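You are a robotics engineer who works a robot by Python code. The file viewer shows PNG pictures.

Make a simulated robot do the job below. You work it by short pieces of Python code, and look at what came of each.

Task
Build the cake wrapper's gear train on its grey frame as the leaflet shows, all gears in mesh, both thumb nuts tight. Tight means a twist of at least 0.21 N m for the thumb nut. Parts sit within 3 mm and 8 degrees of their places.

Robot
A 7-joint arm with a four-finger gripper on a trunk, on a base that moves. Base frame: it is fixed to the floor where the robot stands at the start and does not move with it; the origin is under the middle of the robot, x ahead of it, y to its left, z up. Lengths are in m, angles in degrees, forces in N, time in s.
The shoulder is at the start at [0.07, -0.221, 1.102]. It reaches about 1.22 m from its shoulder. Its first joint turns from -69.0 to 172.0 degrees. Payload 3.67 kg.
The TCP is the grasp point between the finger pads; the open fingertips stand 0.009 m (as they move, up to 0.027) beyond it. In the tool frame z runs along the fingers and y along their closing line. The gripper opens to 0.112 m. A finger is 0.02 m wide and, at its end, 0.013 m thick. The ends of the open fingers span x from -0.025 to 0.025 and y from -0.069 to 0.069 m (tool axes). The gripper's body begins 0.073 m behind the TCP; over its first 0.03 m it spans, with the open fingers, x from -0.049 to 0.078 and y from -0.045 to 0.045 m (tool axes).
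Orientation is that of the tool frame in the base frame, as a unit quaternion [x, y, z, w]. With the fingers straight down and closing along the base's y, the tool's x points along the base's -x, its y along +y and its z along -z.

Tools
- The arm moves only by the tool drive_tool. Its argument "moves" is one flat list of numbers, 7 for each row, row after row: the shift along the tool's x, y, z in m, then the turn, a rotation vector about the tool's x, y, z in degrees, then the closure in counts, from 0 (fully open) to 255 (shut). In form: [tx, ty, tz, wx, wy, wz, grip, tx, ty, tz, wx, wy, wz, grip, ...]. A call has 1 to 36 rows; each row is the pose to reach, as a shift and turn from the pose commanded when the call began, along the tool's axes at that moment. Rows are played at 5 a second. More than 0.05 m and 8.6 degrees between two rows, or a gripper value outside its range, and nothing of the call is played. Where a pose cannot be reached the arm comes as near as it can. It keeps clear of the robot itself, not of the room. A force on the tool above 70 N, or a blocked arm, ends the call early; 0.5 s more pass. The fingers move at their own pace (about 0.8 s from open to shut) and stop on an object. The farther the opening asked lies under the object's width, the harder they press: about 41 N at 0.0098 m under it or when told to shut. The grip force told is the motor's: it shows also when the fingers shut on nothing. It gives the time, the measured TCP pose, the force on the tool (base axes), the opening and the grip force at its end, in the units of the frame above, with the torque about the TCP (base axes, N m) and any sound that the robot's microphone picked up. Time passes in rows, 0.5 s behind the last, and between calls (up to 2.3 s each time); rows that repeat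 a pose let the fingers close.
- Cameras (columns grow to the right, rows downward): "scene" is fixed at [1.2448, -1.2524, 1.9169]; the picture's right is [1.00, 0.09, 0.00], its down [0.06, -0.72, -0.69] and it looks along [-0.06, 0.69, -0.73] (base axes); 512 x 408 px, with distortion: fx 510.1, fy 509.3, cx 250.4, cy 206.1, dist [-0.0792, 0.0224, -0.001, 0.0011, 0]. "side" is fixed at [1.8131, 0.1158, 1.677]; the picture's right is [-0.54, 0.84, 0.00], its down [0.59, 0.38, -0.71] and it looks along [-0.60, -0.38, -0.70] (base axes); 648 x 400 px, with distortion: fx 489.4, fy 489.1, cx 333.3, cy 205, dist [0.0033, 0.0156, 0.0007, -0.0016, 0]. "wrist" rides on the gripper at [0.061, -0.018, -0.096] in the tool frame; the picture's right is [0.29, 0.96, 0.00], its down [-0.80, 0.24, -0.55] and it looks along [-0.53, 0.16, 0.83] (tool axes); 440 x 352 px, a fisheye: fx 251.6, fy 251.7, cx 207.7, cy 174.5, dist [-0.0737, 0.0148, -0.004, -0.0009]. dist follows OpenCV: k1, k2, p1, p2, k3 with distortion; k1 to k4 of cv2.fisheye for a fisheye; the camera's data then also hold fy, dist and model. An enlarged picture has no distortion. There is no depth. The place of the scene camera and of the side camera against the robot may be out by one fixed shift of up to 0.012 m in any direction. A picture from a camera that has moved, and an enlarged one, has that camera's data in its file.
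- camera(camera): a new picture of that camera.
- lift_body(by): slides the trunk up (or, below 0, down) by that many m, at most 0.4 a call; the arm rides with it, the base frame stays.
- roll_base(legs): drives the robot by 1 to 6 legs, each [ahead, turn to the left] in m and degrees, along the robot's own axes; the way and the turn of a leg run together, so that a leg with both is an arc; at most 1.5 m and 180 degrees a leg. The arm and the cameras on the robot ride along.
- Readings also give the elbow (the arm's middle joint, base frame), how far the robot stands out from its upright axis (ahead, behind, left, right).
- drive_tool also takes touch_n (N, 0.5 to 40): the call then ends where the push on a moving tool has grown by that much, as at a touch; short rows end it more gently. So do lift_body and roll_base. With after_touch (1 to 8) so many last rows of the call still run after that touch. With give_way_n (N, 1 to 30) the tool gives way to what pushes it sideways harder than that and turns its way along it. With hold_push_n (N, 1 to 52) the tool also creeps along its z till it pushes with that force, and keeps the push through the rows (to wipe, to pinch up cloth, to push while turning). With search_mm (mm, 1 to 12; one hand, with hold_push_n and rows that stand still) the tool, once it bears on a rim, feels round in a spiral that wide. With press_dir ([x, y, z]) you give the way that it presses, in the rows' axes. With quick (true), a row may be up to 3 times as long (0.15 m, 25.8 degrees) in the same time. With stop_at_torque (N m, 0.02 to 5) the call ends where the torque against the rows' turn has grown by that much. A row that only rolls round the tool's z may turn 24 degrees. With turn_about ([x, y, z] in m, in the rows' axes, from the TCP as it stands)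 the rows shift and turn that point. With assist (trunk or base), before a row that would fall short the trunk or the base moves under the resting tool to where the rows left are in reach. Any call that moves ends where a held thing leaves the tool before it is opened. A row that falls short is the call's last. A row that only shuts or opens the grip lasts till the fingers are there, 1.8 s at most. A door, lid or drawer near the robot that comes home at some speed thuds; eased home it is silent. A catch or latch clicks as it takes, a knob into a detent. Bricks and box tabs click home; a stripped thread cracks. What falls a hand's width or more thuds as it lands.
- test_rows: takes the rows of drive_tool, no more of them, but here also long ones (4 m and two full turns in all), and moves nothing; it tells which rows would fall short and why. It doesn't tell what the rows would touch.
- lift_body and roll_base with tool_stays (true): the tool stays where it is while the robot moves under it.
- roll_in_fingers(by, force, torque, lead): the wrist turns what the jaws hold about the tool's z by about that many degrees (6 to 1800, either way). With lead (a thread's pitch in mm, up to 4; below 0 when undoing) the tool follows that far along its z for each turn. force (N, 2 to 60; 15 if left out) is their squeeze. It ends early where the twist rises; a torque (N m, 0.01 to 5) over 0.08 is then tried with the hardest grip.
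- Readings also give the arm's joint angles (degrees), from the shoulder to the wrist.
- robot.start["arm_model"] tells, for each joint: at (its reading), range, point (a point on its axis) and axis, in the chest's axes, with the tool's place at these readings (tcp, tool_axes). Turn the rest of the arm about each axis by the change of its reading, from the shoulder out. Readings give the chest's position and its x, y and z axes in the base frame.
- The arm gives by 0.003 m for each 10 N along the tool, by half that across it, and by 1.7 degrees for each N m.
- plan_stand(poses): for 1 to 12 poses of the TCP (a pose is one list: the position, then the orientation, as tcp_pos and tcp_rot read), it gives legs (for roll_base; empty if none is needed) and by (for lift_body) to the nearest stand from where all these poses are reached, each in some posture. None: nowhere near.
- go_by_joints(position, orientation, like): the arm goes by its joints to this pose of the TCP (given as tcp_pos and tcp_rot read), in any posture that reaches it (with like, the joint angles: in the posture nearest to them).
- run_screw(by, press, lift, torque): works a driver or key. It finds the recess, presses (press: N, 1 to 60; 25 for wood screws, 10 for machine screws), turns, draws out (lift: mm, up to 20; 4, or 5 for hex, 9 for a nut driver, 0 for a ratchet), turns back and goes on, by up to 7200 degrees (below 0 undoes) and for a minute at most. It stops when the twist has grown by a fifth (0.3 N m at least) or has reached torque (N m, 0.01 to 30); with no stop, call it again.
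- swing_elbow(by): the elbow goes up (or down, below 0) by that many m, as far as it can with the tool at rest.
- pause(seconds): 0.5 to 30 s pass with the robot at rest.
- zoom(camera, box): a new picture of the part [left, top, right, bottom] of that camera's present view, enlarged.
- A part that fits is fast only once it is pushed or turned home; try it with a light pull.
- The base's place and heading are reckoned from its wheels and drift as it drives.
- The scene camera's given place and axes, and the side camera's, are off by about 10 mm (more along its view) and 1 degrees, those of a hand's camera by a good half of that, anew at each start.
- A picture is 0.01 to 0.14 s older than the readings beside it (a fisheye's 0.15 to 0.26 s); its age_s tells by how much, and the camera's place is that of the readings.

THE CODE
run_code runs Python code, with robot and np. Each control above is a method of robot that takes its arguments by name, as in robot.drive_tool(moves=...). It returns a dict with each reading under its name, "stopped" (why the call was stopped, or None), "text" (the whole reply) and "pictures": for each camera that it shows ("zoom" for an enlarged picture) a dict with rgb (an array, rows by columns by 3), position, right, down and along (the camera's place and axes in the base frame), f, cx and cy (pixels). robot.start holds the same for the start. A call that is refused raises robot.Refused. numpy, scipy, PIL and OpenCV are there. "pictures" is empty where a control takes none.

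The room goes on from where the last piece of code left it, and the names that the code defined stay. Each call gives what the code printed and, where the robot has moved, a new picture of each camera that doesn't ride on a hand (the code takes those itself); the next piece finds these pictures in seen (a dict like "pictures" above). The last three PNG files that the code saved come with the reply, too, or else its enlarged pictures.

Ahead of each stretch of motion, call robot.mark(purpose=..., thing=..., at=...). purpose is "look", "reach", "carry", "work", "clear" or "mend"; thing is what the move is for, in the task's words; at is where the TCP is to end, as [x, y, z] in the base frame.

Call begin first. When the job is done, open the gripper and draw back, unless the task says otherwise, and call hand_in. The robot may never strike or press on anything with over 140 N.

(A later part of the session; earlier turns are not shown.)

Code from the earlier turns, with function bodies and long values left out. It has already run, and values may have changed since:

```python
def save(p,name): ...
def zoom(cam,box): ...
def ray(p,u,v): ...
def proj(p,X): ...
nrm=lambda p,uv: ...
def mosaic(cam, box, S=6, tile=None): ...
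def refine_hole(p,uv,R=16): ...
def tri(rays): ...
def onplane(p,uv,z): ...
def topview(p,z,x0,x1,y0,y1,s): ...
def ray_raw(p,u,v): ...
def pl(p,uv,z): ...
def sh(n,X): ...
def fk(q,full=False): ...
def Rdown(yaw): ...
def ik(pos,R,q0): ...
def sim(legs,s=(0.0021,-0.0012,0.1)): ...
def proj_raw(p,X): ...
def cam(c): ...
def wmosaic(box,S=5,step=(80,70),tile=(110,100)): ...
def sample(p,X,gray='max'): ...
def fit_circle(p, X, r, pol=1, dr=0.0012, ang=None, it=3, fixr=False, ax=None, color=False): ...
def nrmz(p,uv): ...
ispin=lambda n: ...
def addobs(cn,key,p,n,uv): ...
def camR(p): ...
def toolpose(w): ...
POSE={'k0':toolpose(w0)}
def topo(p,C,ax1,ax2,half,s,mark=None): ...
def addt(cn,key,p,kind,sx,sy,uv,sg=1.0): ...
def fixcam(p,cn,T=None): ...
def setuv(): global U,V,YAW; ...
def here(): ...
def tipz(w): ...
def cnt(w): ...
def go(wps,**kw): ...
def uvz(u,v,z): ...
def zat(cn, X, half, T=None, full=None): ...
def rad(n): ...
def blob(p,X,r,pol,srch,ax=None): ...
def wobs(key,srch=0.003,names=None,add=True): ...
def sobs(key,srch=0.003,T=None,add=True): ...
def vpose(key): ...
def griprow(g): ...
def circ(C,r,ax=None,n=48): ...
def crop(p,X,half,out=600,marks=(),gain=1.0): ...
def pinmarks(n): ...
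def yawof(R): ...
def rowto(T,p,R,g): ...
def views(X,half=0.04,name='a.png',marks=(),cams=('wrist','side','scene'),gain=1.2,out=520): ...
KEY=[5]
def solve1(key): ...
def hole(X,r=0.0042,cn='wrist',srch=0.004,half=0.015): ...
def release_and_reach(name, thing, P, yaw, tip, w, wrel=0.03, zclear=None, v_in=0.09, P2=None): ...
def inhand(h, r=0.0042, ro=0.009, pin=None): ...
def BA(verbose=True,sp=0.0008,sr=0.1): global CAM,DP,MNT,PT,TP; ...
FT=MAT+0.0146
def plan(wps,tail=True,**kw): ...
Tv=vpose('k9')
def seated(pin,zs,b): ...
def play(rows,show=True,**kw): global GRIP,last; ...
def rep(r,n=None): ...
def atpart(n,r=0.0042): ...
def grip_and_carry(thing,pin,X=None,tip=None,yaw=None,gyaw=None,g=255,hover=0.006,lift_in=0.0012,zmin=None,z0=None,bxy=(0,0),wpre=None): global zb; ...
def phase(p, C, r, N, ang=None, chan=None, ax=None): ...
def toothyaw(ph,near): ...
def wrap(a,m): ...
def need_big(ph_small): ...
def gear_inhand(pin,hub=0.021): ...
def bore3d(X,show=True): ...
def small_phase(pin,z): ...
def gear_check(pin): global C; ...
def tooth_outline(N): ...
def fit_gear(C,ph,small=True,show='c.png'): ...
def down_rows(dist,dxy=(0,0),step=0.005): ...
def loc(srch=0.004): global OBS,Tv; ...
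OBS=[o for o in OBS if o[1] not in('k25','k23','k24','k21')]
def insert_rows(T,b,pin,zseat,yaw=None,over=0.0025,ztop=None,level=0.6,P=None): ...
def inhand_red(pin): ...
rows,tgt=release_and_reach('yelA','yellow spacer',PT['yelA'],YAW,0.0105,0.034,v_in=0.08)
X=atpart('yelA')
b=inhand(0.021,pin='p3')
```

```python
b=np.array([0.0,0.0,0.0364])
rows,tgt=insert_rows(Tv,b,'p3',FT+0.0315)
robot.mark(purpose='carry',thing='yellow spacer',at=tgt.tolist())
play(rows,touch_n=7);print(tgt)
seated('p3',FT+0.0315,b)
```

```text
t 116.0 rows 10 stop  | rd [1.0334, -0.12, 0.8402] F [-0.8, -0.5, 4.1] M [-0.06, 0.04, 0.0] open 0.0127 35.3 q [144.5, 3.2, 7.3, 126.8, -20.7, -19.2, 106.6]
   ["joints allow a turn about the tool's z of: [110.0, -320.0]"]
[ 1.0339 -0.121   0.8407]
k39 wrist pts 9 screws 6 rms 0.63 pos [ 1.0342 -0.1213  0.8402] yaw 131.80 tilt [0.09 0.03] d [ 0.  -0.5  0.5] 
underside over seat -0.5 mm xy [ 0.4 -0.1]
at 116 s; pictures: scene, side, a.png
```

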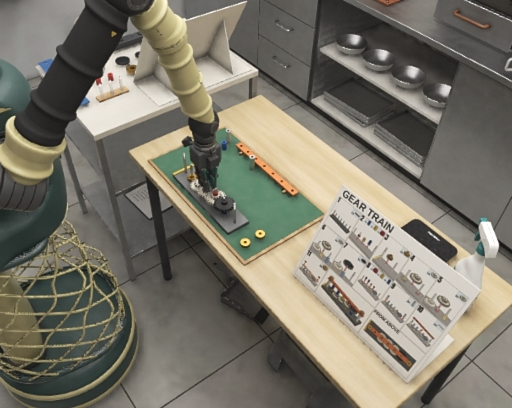

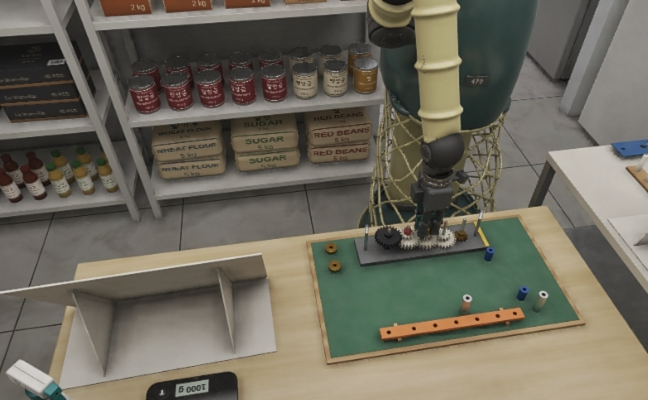

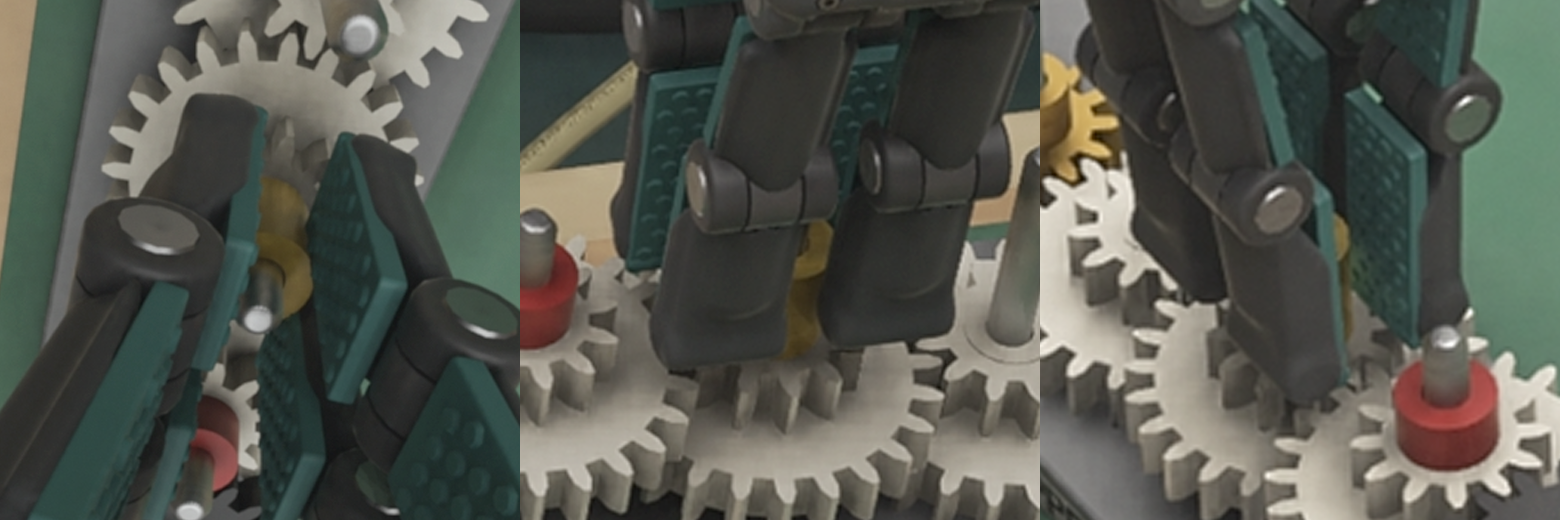

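```python
def clear_to(P,yaw,w,Q,r,knuckle=False):
    R=Rdown(yaw);q=R.T@np.r_[(Q-P)[:2],0];x,y=abs(q[0]),abs(q[1])
    dx=max(x-.026,0);dy=max(w/2-y,y-(w/2+(.022 if knuckle else .0135)),0);return (np.hypot(dx,dy)-r)*1000
for dyw in(-60,-55,-50,-45,-40,-30,0,15,25,32,40,60):
    print(dyw,[round(clear_to(PT['blueA'],YAW+dyw,w,PT['postA'],.009),1) for w in(.032,.028,.025)],end=' | ')
print()
for dyw in(-55,-50):
    rows,tgt=release_and_reach('blueA','blue spacer',PT['blueA'],YAW+dyw,0.019,0.030,v_in=0.07,zclear=PT['p3'][2]+0.01)
    print(len(rows),robot.test_rows(moves=rows.ravel().tolist())['text'])
```

```text
-60 [np.float64(10.8), np.float64(9.4), np.float64(8.3)] | -55 [np.float64(9.9), np.float64(8.5), np.float64(7.5)] | -50 [np.float64(7.3), np.float64(6.1), np.float64(5.4)] | -45 [np.float64(4.9), np.float64(4.0), np.float64(3.5)] | -40 [np.float64(2.7), np.float64(2.2), np.float64(2.1)] | -30 [np.float64(-0.6), np.float64(-0.6), np.float64(-0.6)] | 0 [np.float64(-5.2), np.float64(-3.2), np.float64(-1.7)] | 15 [np.float64(-1.1), np.float64(0.9), np.float64(2.4)] | 25 [np.float64(0.3), np.float64(2.3), np.float64(3.8)] | 32 [np.float64(0.6), np.float64(2.6), np.float64(4.1)] | 40 [np.float64(0.2), np.float64(2.2), np.float64(3.7)] | 60 [np.float64(-4.1), np.float64(-2.1), np.float64(-0.6)] | 
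17 every row is in reach
17 every row is in reach
at 116 s; pictures: scene, side
```

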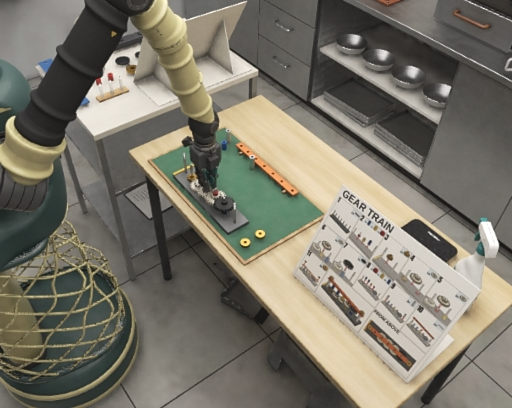

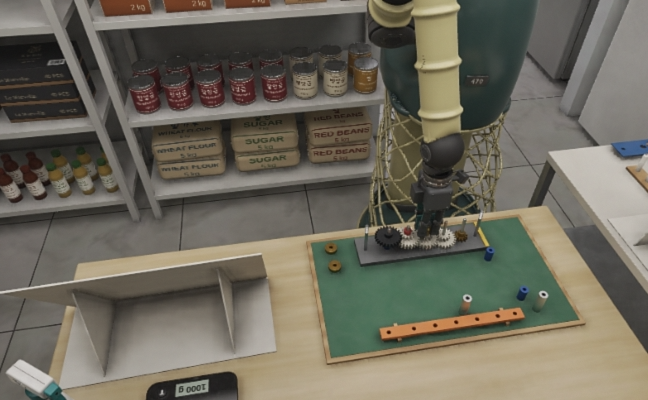

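```python
rows,tgt=release_and_reach('blueA','blue spacer',PT['blueA'],YAW-56,0.019,0.031,v_in=0.07,zclear=PT['p3'][2]+0.016)
play(rows);print(tgt);X=atpart('blueA')
```

```text
t 120.4 rows 18 stop  | rd [1.0536, 0.1275, 0.8021] F [0.2, -0.2, -0.4] M [0.02, -0.01, 0.01] open 0.03 0.2 q [132.4, -17.1, 10.4, 97.8, 6.7, -32.8, 152.6]
   ["joints allow a turn about the tool's z of: [0.0, -360.0]"]
[1.0553 0.1249 0.804 ]
k40 wrist pts 7 screws 4 rms 1.03 pos [1.0543 0.1242 0.8029] yaw 76.07 tilt [-0.4  -0.56] d [ 1.1 -1.9 -0.2] 
part in tool [0.001  0.0008 0.0132] 4.26 0.012 0.96 vs map [-0.1 -0. ] tips over mat 17.9
at 120 s; pictures: scene, side, a.png
```

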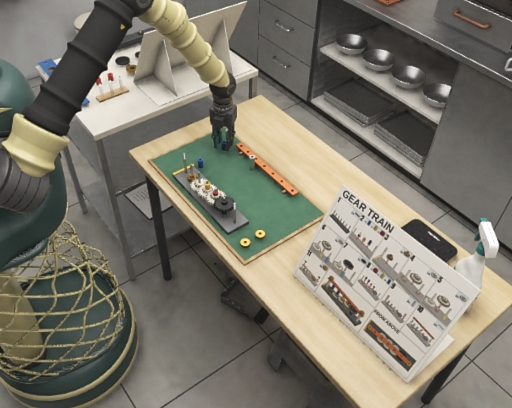

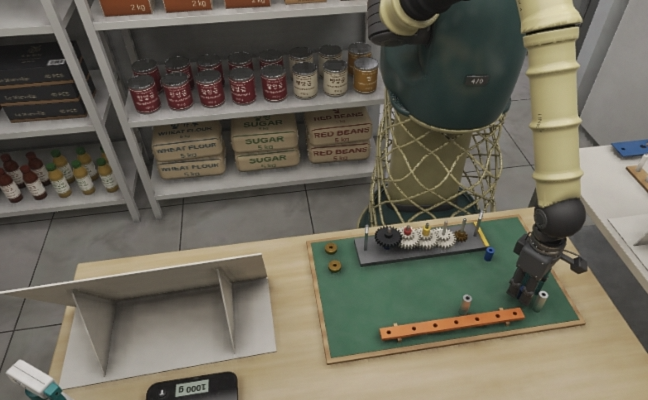

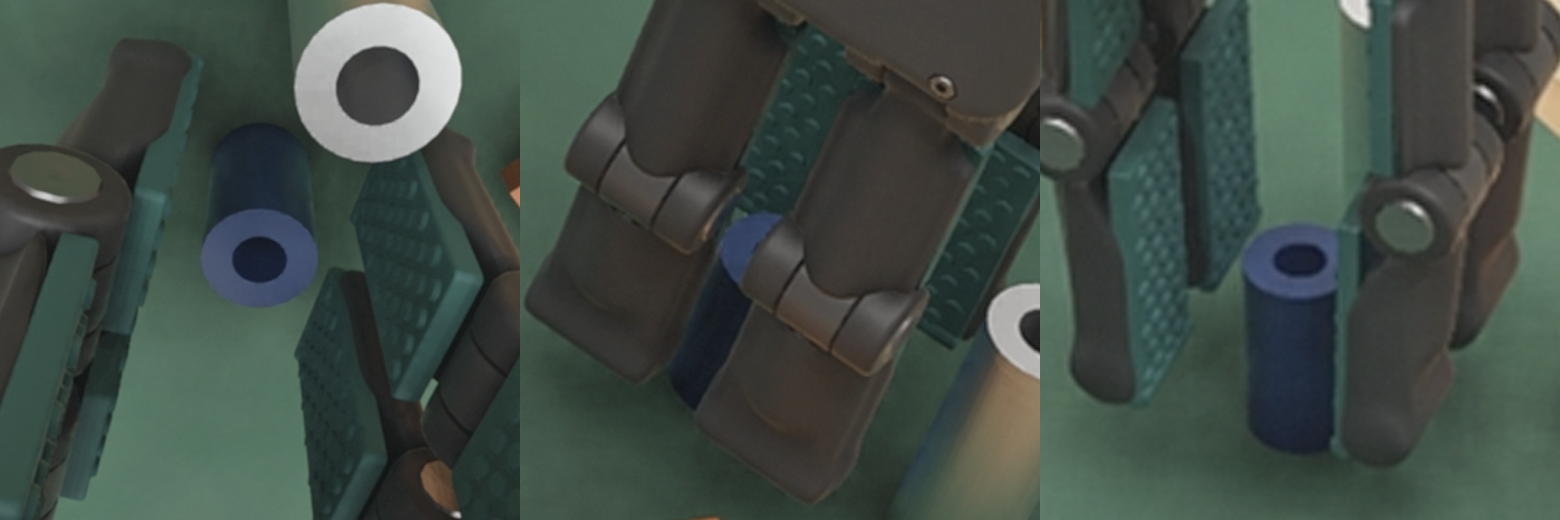

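```python
grip_and_carry('blue spacer','p2',X=X-Tv[0][:,0]*0.001,tip=0.018,g=245,lift_in=0.001,hover=0.007)
loc();b=inhand(0.0315,pin='p2')
```

```text
t 124.3 rows 17 stop  | rd [1.0028, -0.0863, 0.8846] F [0.0, -0.6, -1.4] M [0.01, 0.0, 0.0] open 0.0134 33.7 q [149.2, 2.3, 12.9, 127.3, -21.6, -23.7, 112.7]
   ["joints allow a turn about the tool's z of: [100.0, -330.0]"]
target [ 1.0035 -0.0872  0.888 ] zb 0.04380000000000006
k41 wrist pts 11 screws 6 rms 0.97 pos [ 1.004  -0.0866  0.8846] yaw 131.72 tilt [0.58 0.49] d [ 0.2 -0.7 -0.8] 
hole [0.     0.0001 0.0123] 4.23 0.023 0.89 -> top [-0.0002  0.0002  0.0127] expected z 0.012300000000000061
pin in tool [-0.0001 -0.0014  0.0474] b [-0.0002  0.0002  0.0442]
at 124 s; pictures: scene, side, a.png
```

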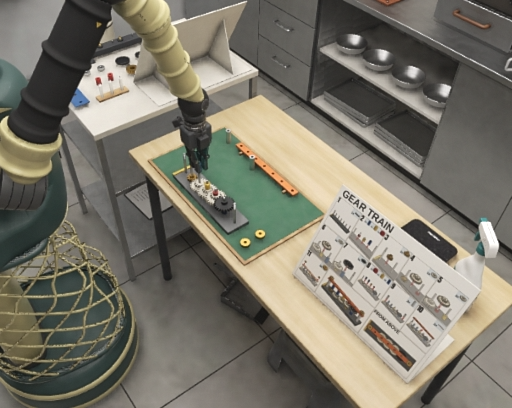

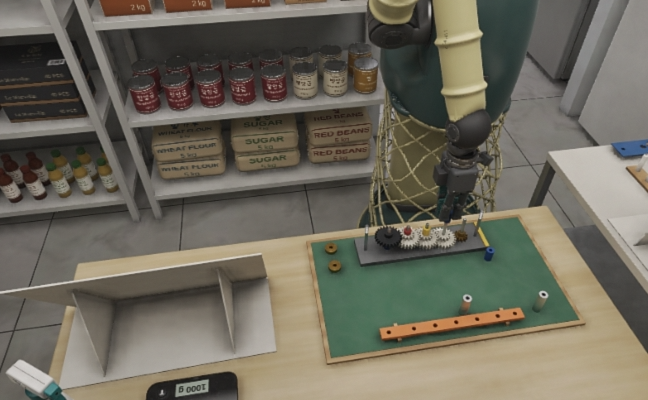

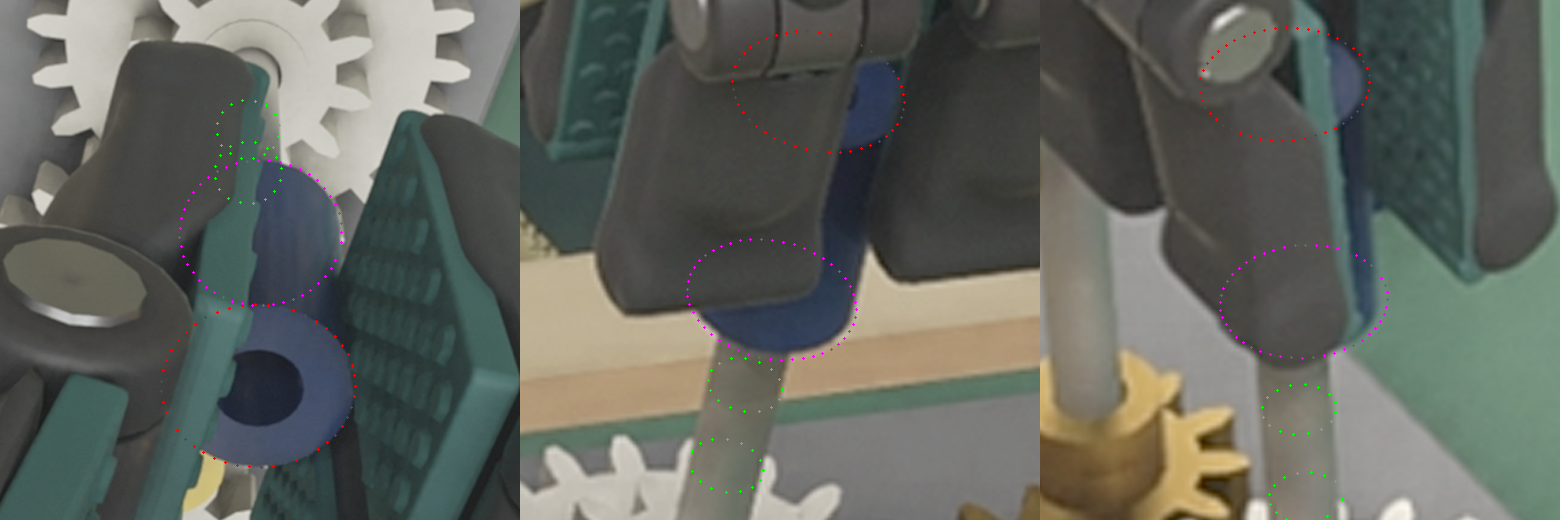

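```python
def loc_fixed():
    global Tv,OBS
    KEY[0]+=1;key='k%d'%KEY[0];POSE[key]=here();so=sobs(key,srch=0.004);s=solve1(key);Tv=vpose(key)
    print(key,'screws',sum(x[2]>.35 for x in so),'rms %.2f'%np.sqrt(np.mean(s.fun**2)),'pos',Tv[1],'yaw %.2f'%yawof(Tv[0]),'tilt',np.round(np.degrees(Tv[0][:2,2]),2))
loc_fixed();b=np.array([0.0,0.0,0.0439]);print('pin in tool',Tv[0].T@(PT['p2']-Tv[1]))
rows,tgt=insert_rows(Tv,b,'p2',FT+0.021,level=0.7)
robot.mark(purpose='carry',thing='blue spacer',at=tgt.tolist())
play(rows,touch_n=8);print(tgt)
seated('p2',FT+0.021,b)
```

```text
k42 screws 6 rms 0.39 pos [ 1.0036 -0.087   0.8844] yaw 131.78 tilt [0.42 0.33]
pin in tool [-0.0001 -0.0007  0.0472]
t 127.0 rows 12 stop  | rd [1.0016, -0.0854, 0.8375] F [-1.2, -1.0, 4.3] M [-0.08, 0.04, 0.01] open 0.0134 33.4 q [144.1, 0.2, 11.5, 127.0, -21.2, -18.7, 112.3]
   ["joints allow a turn about the tool's z of: [100.0, -330.0]"]
[ 1.0034 -0.0873  0.8377]
k43 wrist pts 10 screws 5 rms 2.07 pos [ 1.0031 -0.0877  0.8374] yaw 131.67 tilt [0.1  0.26] d [-1.  -0.6  0.3] (wrist picture stale, left out)
underside over seat -0.2 mm xy [-0.4 -0.3]
at 127 s; pictures: scene, side, a.png
```

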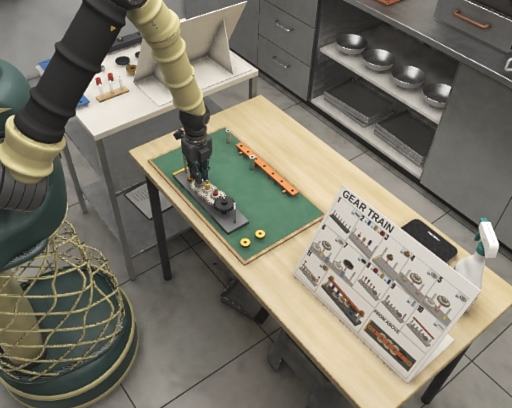

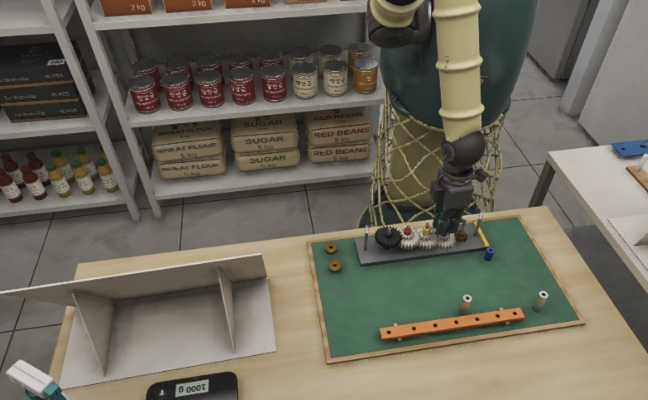

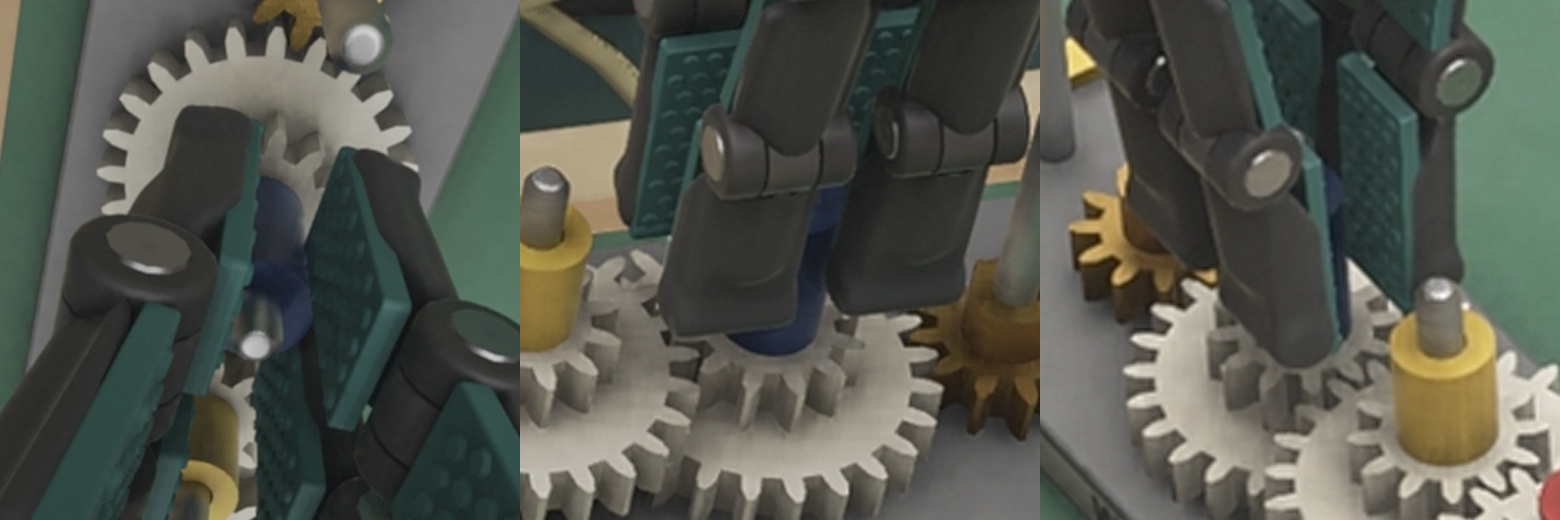

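```python
rows,tgt=release_and_reach('blueB','blue spacer',PT['blueB'],YAW,0.021,0.030,v_in=0.07)
play(rows);print(tgt);X=atpart('blueB')
```

```text
t 130.6 rows 13 stop  | rd [0.9863, 0.0255, 0.8045] F [0.2, 0.8, -0.3] M [-0.04, 0.0, 0.0] open 0.0299 0.1 q [137.6, -7.7, 17.4, 116.2, -16.5, -21.9, 115.9]
   ["joints allow a turn about the tool's z of: [50.0, -330.0]"]
[0.9878 0.025  0.806 ]
k44 wrist pts 4 screws 6 rms 0.50 pos [0.9877 0.0249 0.8049] yaw 132.15 tilt [0.05 0.18] d [ 1.3 -1.6 -0.9] 
part in tool [-0.0004  0.0003  0.0151] 4.24 0.011 0.96 vs map [ 0.4 -0.1] tips over mat 19.9
at 131 s; pictures: scene, side, a.png
```

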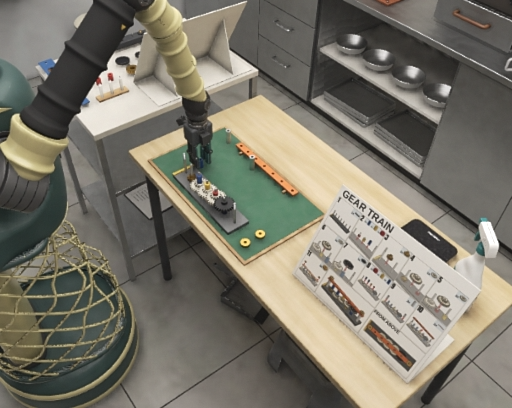

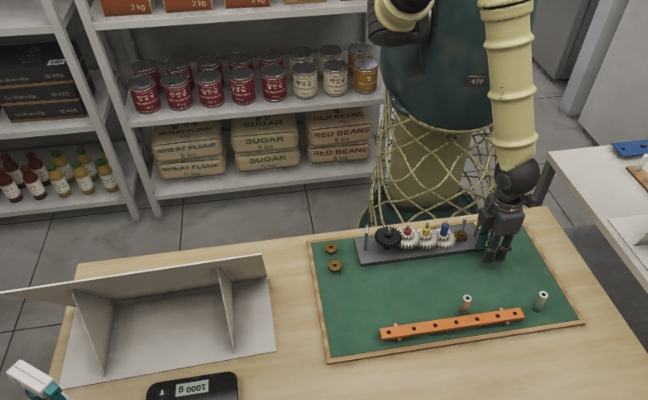

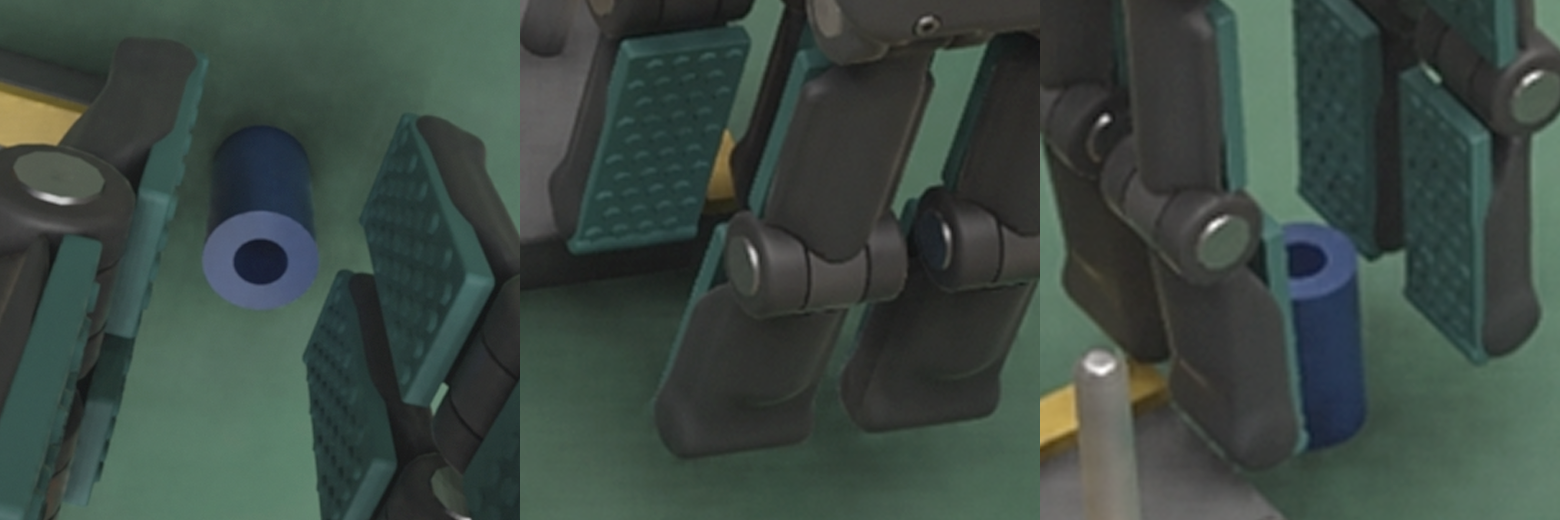

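```python
grip_and_carry('blue spacer','p1',X=None,g=245,lift_in=0.0005,hover=0.007)
loc();b=inhand(0.0315,pin='p1')
```

```text
t 133.1 rows 10 stop  | rd [0.9739, -0.0515, 0.8896] F [0.0, -0.3, -0.4] M [0.02, -0.01, -0.01] open 0.0139 34.6 q [149.5, -1.2, 16.8, 126.3, -18.0, -25.2, 114.1]
   ["joints allow a turn about the tool's z of: [80.0, -330.0]"]
target [ 0.9729 -0.0534  0.8904] zb 0.04617997224451237
k45 wrist pts 7 screws 5 rms 0.58 pos [ 0.973  -0.0529  0.8901] yaw 132.12 tilt [ 0.11 -0.12] d [-0.8 -1.1 -0.4] 
hole [-0.0003  0.0002  0.0147] 4.24 0.025 0.91 -> top [-0.0002  0.0002  0.0145] expected z 0.014679972244512368
pin in tool [-0.0002 -0.0004  0.0528] b [-0.0002  0.0002  0.046 ]
at 133 s; pictures: scene, side, a.png
```

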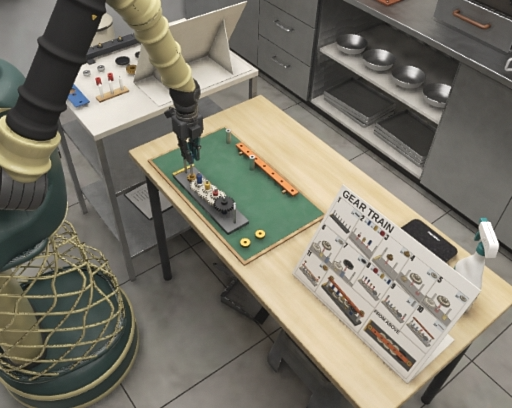

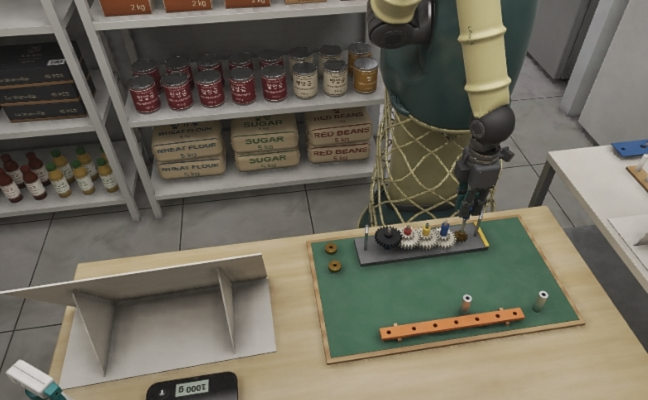

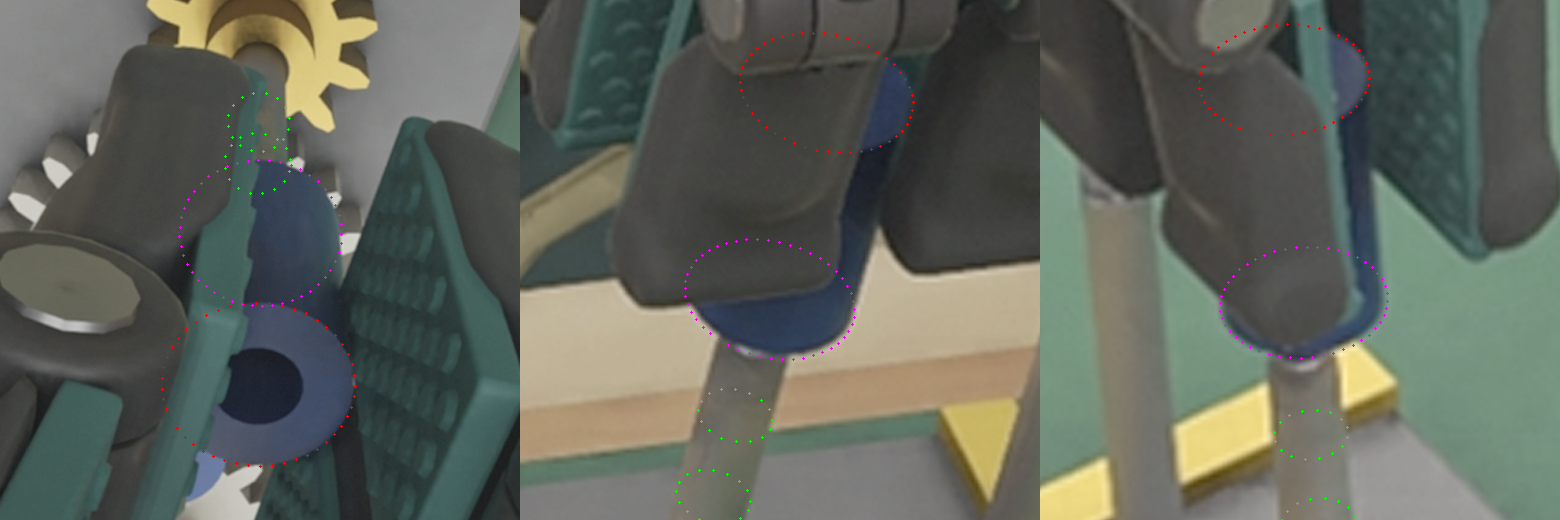

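```python
b=np.array([-0.0001,0.0,0.0458])
rows,tgt=insert_rows(Tv,b,'p1',FT+0.021)
robot.mark(purpose='carry',thing='blue spacer',at=tgt.tolist())
play(rows,touch_n=7);print(tgt)
seated('p1',FT+0.021,b)
```

```text
t 136.3 rows 12 stop stopped in row 12: the force on the tool changed by as much as was asked; the commanded pose now lies on the r | rd [0.9723, -0.0521, 0.8382] F [-0.1, -0.4, 0.5] M [0.02, 0.06, -0.02] open 0.0139 34.4 q [144.4, -3.9, 15.1, 126.3, -17.7, -19.2, 113.9]
   ["joints allow a turn about the tool's z of: [80.0, -330.0]"]
[ 0.9728 -0.0533  0.8396]
k46 wrist pts 6 screws 6 rms 0.48 pos [ 0.973  -0.0532  0.8391] yaw 132.06 tilt [ 0.15 -0.14] d [ 1.1 -0.7  0.5] 
underside over seat -0.5 mm xy [ 0.2 -0. ]
at 136 s; pictures: scene, side, a.png
```

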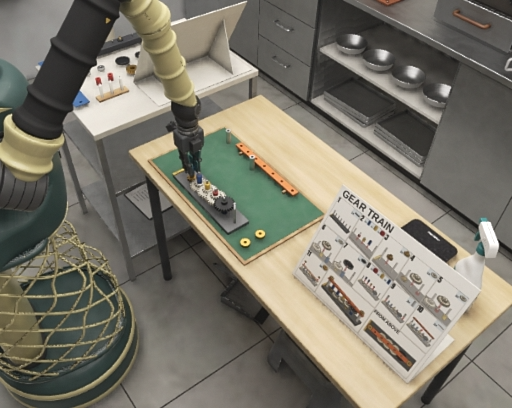

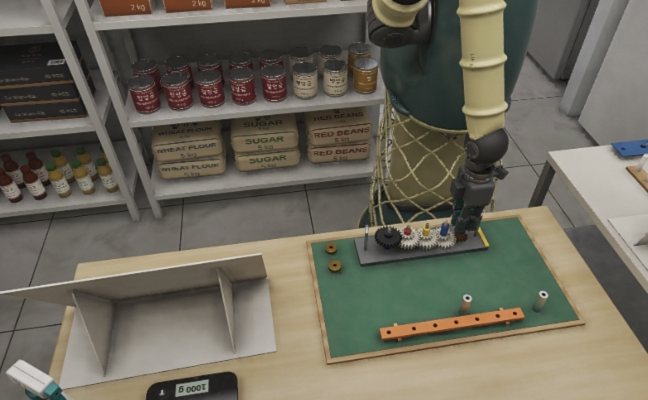

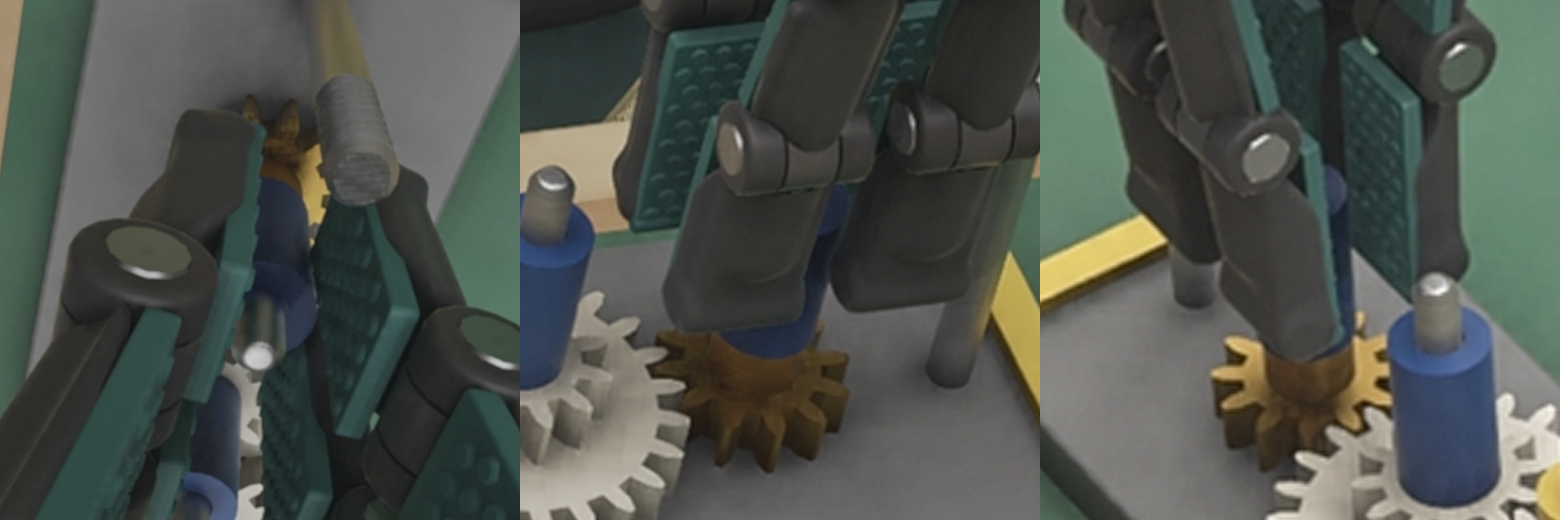

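```python
rows,tgt=release_and_reach('postA','grey post',PT['postA'],YAW,0.036,0.034,v_in=0.08)
play(rows);print(tgt);X=atpart('postA',r=0.0045)
```

```text
t 139.8 rows 15 stop  | rd [1.0649, 0.1631, 0.8207] F [-0.1, 0.9, 0.6] M [0.01, -0.01, 0.01] open 0.0332 0.0 q [129.4, -9.5, 19.1, 92.2, -13.7, -37.9, 113.3]
   ["joints allow a turn about the tool's z of: [50.0, -320.0]"]
[1.0664 0.1623 0.821 ]
k47 wrist pts 3 screws 8 rms 0.62 pos [1.0663 0.1619 0.8212] yaw 131.72 tilt [-0.39  0.35] d [ 0.5 -2.4  1. ] 
part in tool [0.0002 0.0002 0.0087] 4.52 0.01 0.95 vs map [-0.  -0.1] tips over mat 36.2
at 140 s; pictures: scene, side, a.png
```

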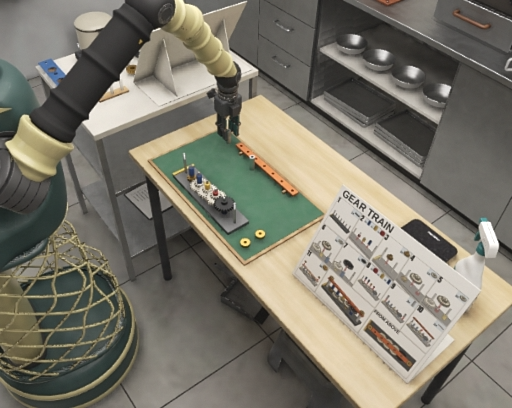

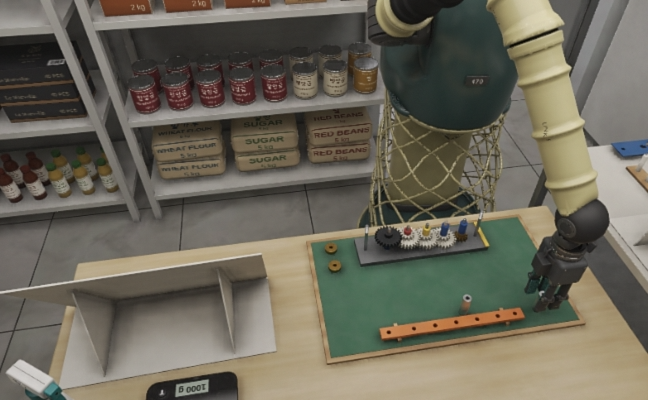

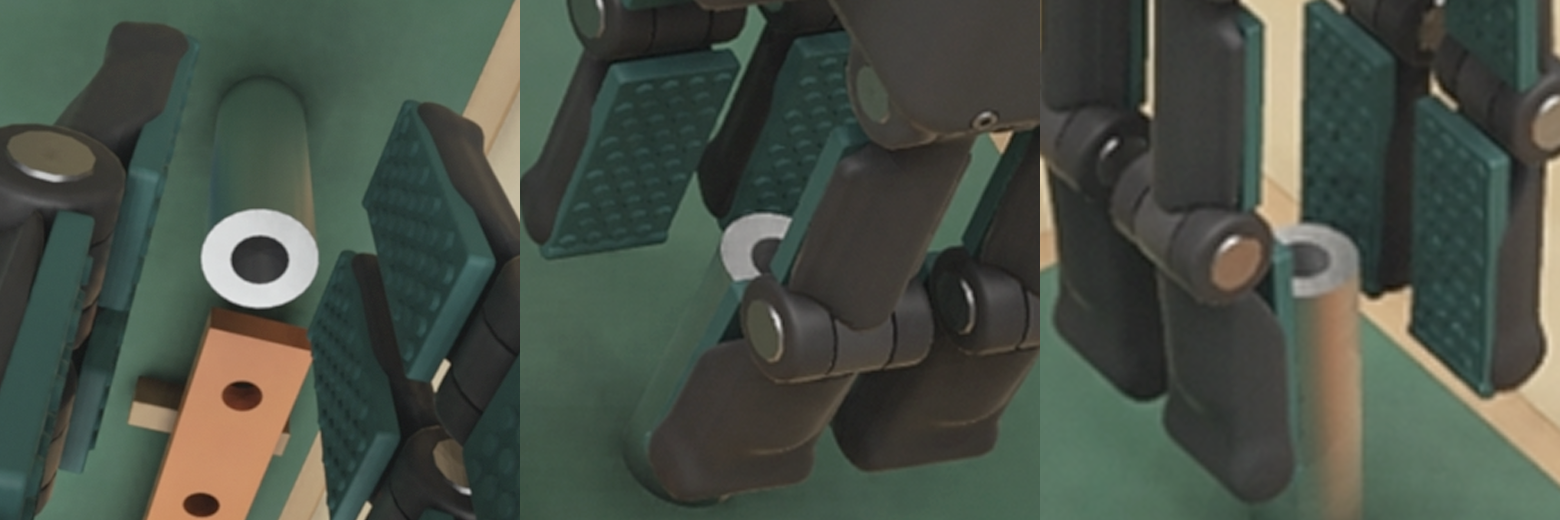

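```python
grip_and_carry('grey post','p0',X=None,g=240,lift_in=0.0005,hover=0.009)
loc();b=inhand(0.054,r=0.0045,pin='p0')
def post_bottom(b,pin):
    R,t=Tv;B=t+R@b;rays=[]
    for cn in('side','scene'):
        p=zat(cn,B,0.02,Tv);d=p['position']-B;a0=np.degrees(np.arctan2(d[1],d[0]))
        X1,rr,e=fit_circle(p,B,.0089,color=True,dr=.002,ang=a0+np.r_[-85:-30:4,32:86:4],fixr=True,it=4);rays.append((p['position'],(X1-p['position'])/np.linalg.norm(X1-p['position'])));print(cn,round(e,2),end=' ')
    X1,e=tri(rays);print('bottom in tool',R.T@(X1-t),e,'vs pin',np.round((X1-PT[pin])*1000,1));return R.T@(X1-t)
b2=post_bottom(b,'p0')
```

```text
t 143.3 rows 14 stop  | rd [0.9461, -0.0229, 0.9288] F [-1.0, -0.2, -1.3] M [0.0, 0.0, -0.03] open 0.0134 25.8 q [153.4, -2.6, 20.8, 125.3, -14.7, -29.7, 115.1]
   ["joints allow a turn about the tool's z of: [60.0, -340.0]"]
target [ 0.9474 -0.025   0.9284] zb 0.06252101105741764
k48 wrist pts 5 screws 7 rms 0.48 pos [ 0.9483 -0.0252  0.9286] yaw 132.17 tilt [ 0.25 -0.23] d [ 0.7 -1.5 -0.3] 
hole [-0.0005  0.0002  0.0085] 4.6 0.023 0.75 -> top [-0.0002  0.0001  0.0081] expected z 0.008521011057417642
pin in tool [ 0.0012 -0.0006  0.0717] b [-0.0002  0.0001  0.0621]
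side 0.12 scene 0.05 bottom in tool [-0.      0.0003  0.0621] [np.float64(2.8686055349286606e-05), np.float64(2.8686055349337235e-05)] vs pin [ 1.4 -0.3  9.6]
at 143 s; pictures: scene, side, a.png
```

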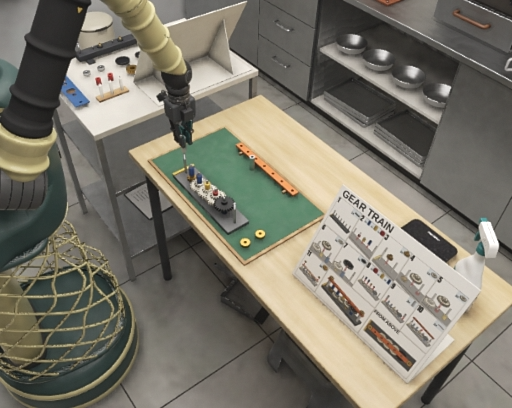

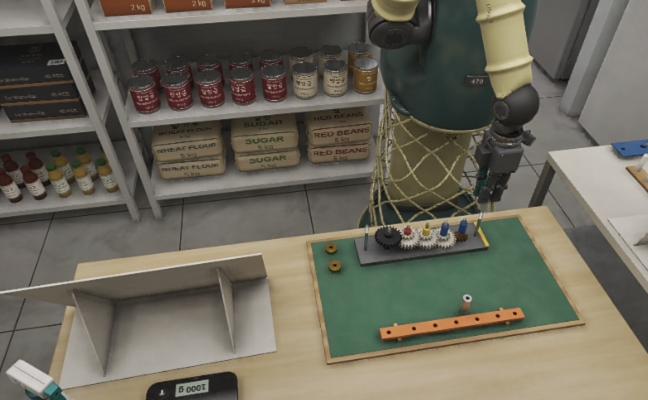

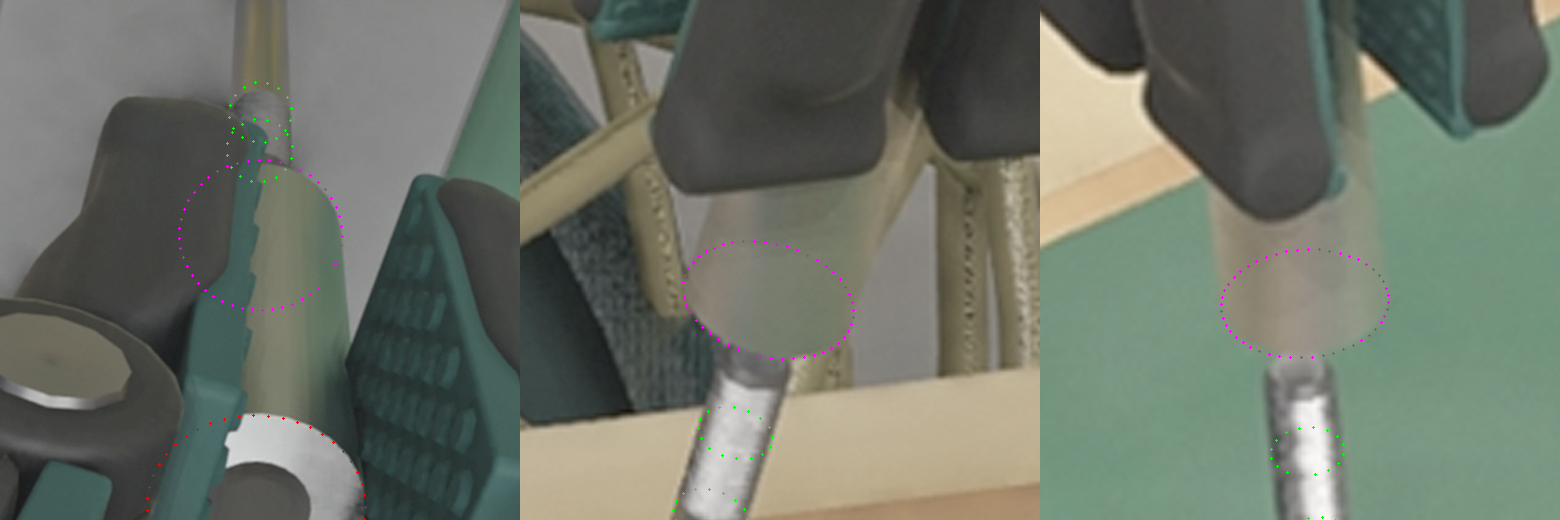

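```python
b=np.array([-0.0001,0.0002,0.0621])
rows,tgt=insert_rows(Tv,b,'p0',FT)
robot.mark(purpose='carry',thing='grey post',at=tgt.tolist())
play(rows,touch_n=8);print(tgt)
seated('p0',FT,b)
```

```text
t 148.3 rows 21 stop stopped in row 21: the force on the tool changed by as much as was asked; the commanded pose now lies on the r | rd [0.946, -0.0234, 0.8347] F [2.3, -0.8, 1.0] M [0.01, -0.06, 0.01] open 0.0134 26.1 q [144.1, -7.1, 18.2, 125.4, -16.6, -19.0, 117.0]
   ["joints allow a turn about the tool's z of: [50.0, -340.0]"]
[ 0.9471 -0.025   0.8349]
k49 wrist pts 7 screws 6 rms 0.43 pos [ 0.9469 -0.0246  0.8344] yaw 132.13 tilt [ 0.31 -0.08] d [ 0.4 -1.  -0.5] 
underside over seat -0.5 mm xy [0.1 0.4]
at 148 s; pictures: scene, side, a.png
```

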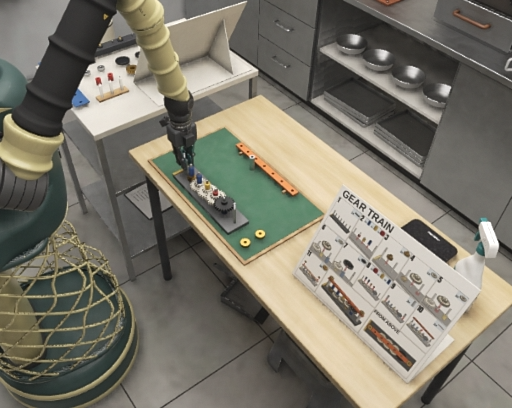

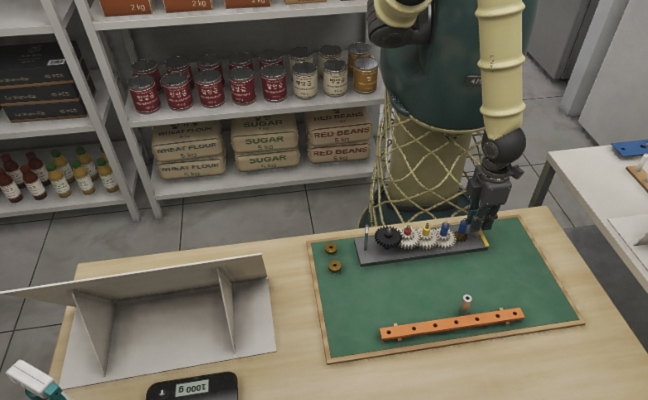

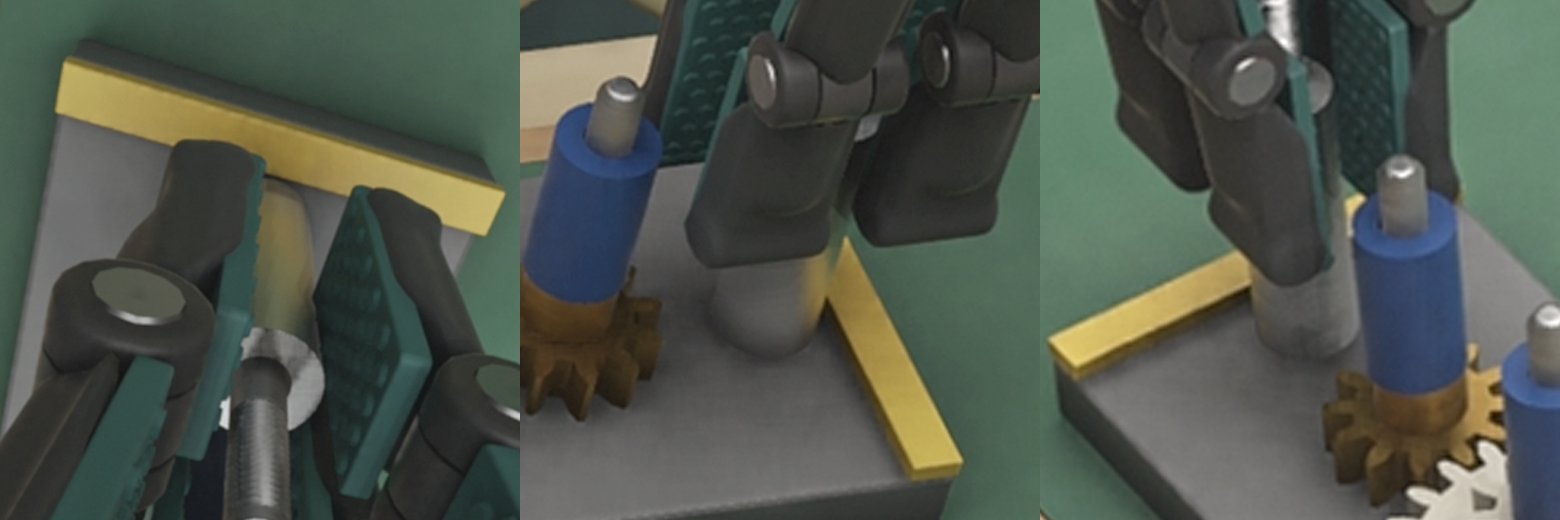

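```python
rows,tgt=release_and_reach('postB','grey post',PT['postB'],YAW,0.045,0.034,v_in=0.08,zclear=PT['p0'][2]+0.011)
play(rows);print(tgt);X=atpart('postB',r=0.0045)
```

```text
t 151.9 rows 15 stop  | rd [1.1575, 0.0342, 0.8292] F [-0.4, -0.1, 0.3] M [0.01, 0.05, 0.01] open 0.0338 0.0 q [131.3, 2.8, 13.6, 98.2, -20.3, -36.2, 106.2]
   ["joints allow a turn about the tool's z of: [100.0, -310.0]"]
[1.1607 0.0315 0.83  ]
k50 wrist pts 5 screws 7 rms 0.82 pos [1.159  0.0314 0.8286] yaw 132.10 tilt [-0.12 -0.19] d [-0.9 -0.6 -0.4] 
part in tool [-0.0008  0.0014  0.0161] 4.54 0.009 0.96 vs map [-0.2  0.2] tips over mat 43.6
at 152 s; pictures: scene, side, a.png
```

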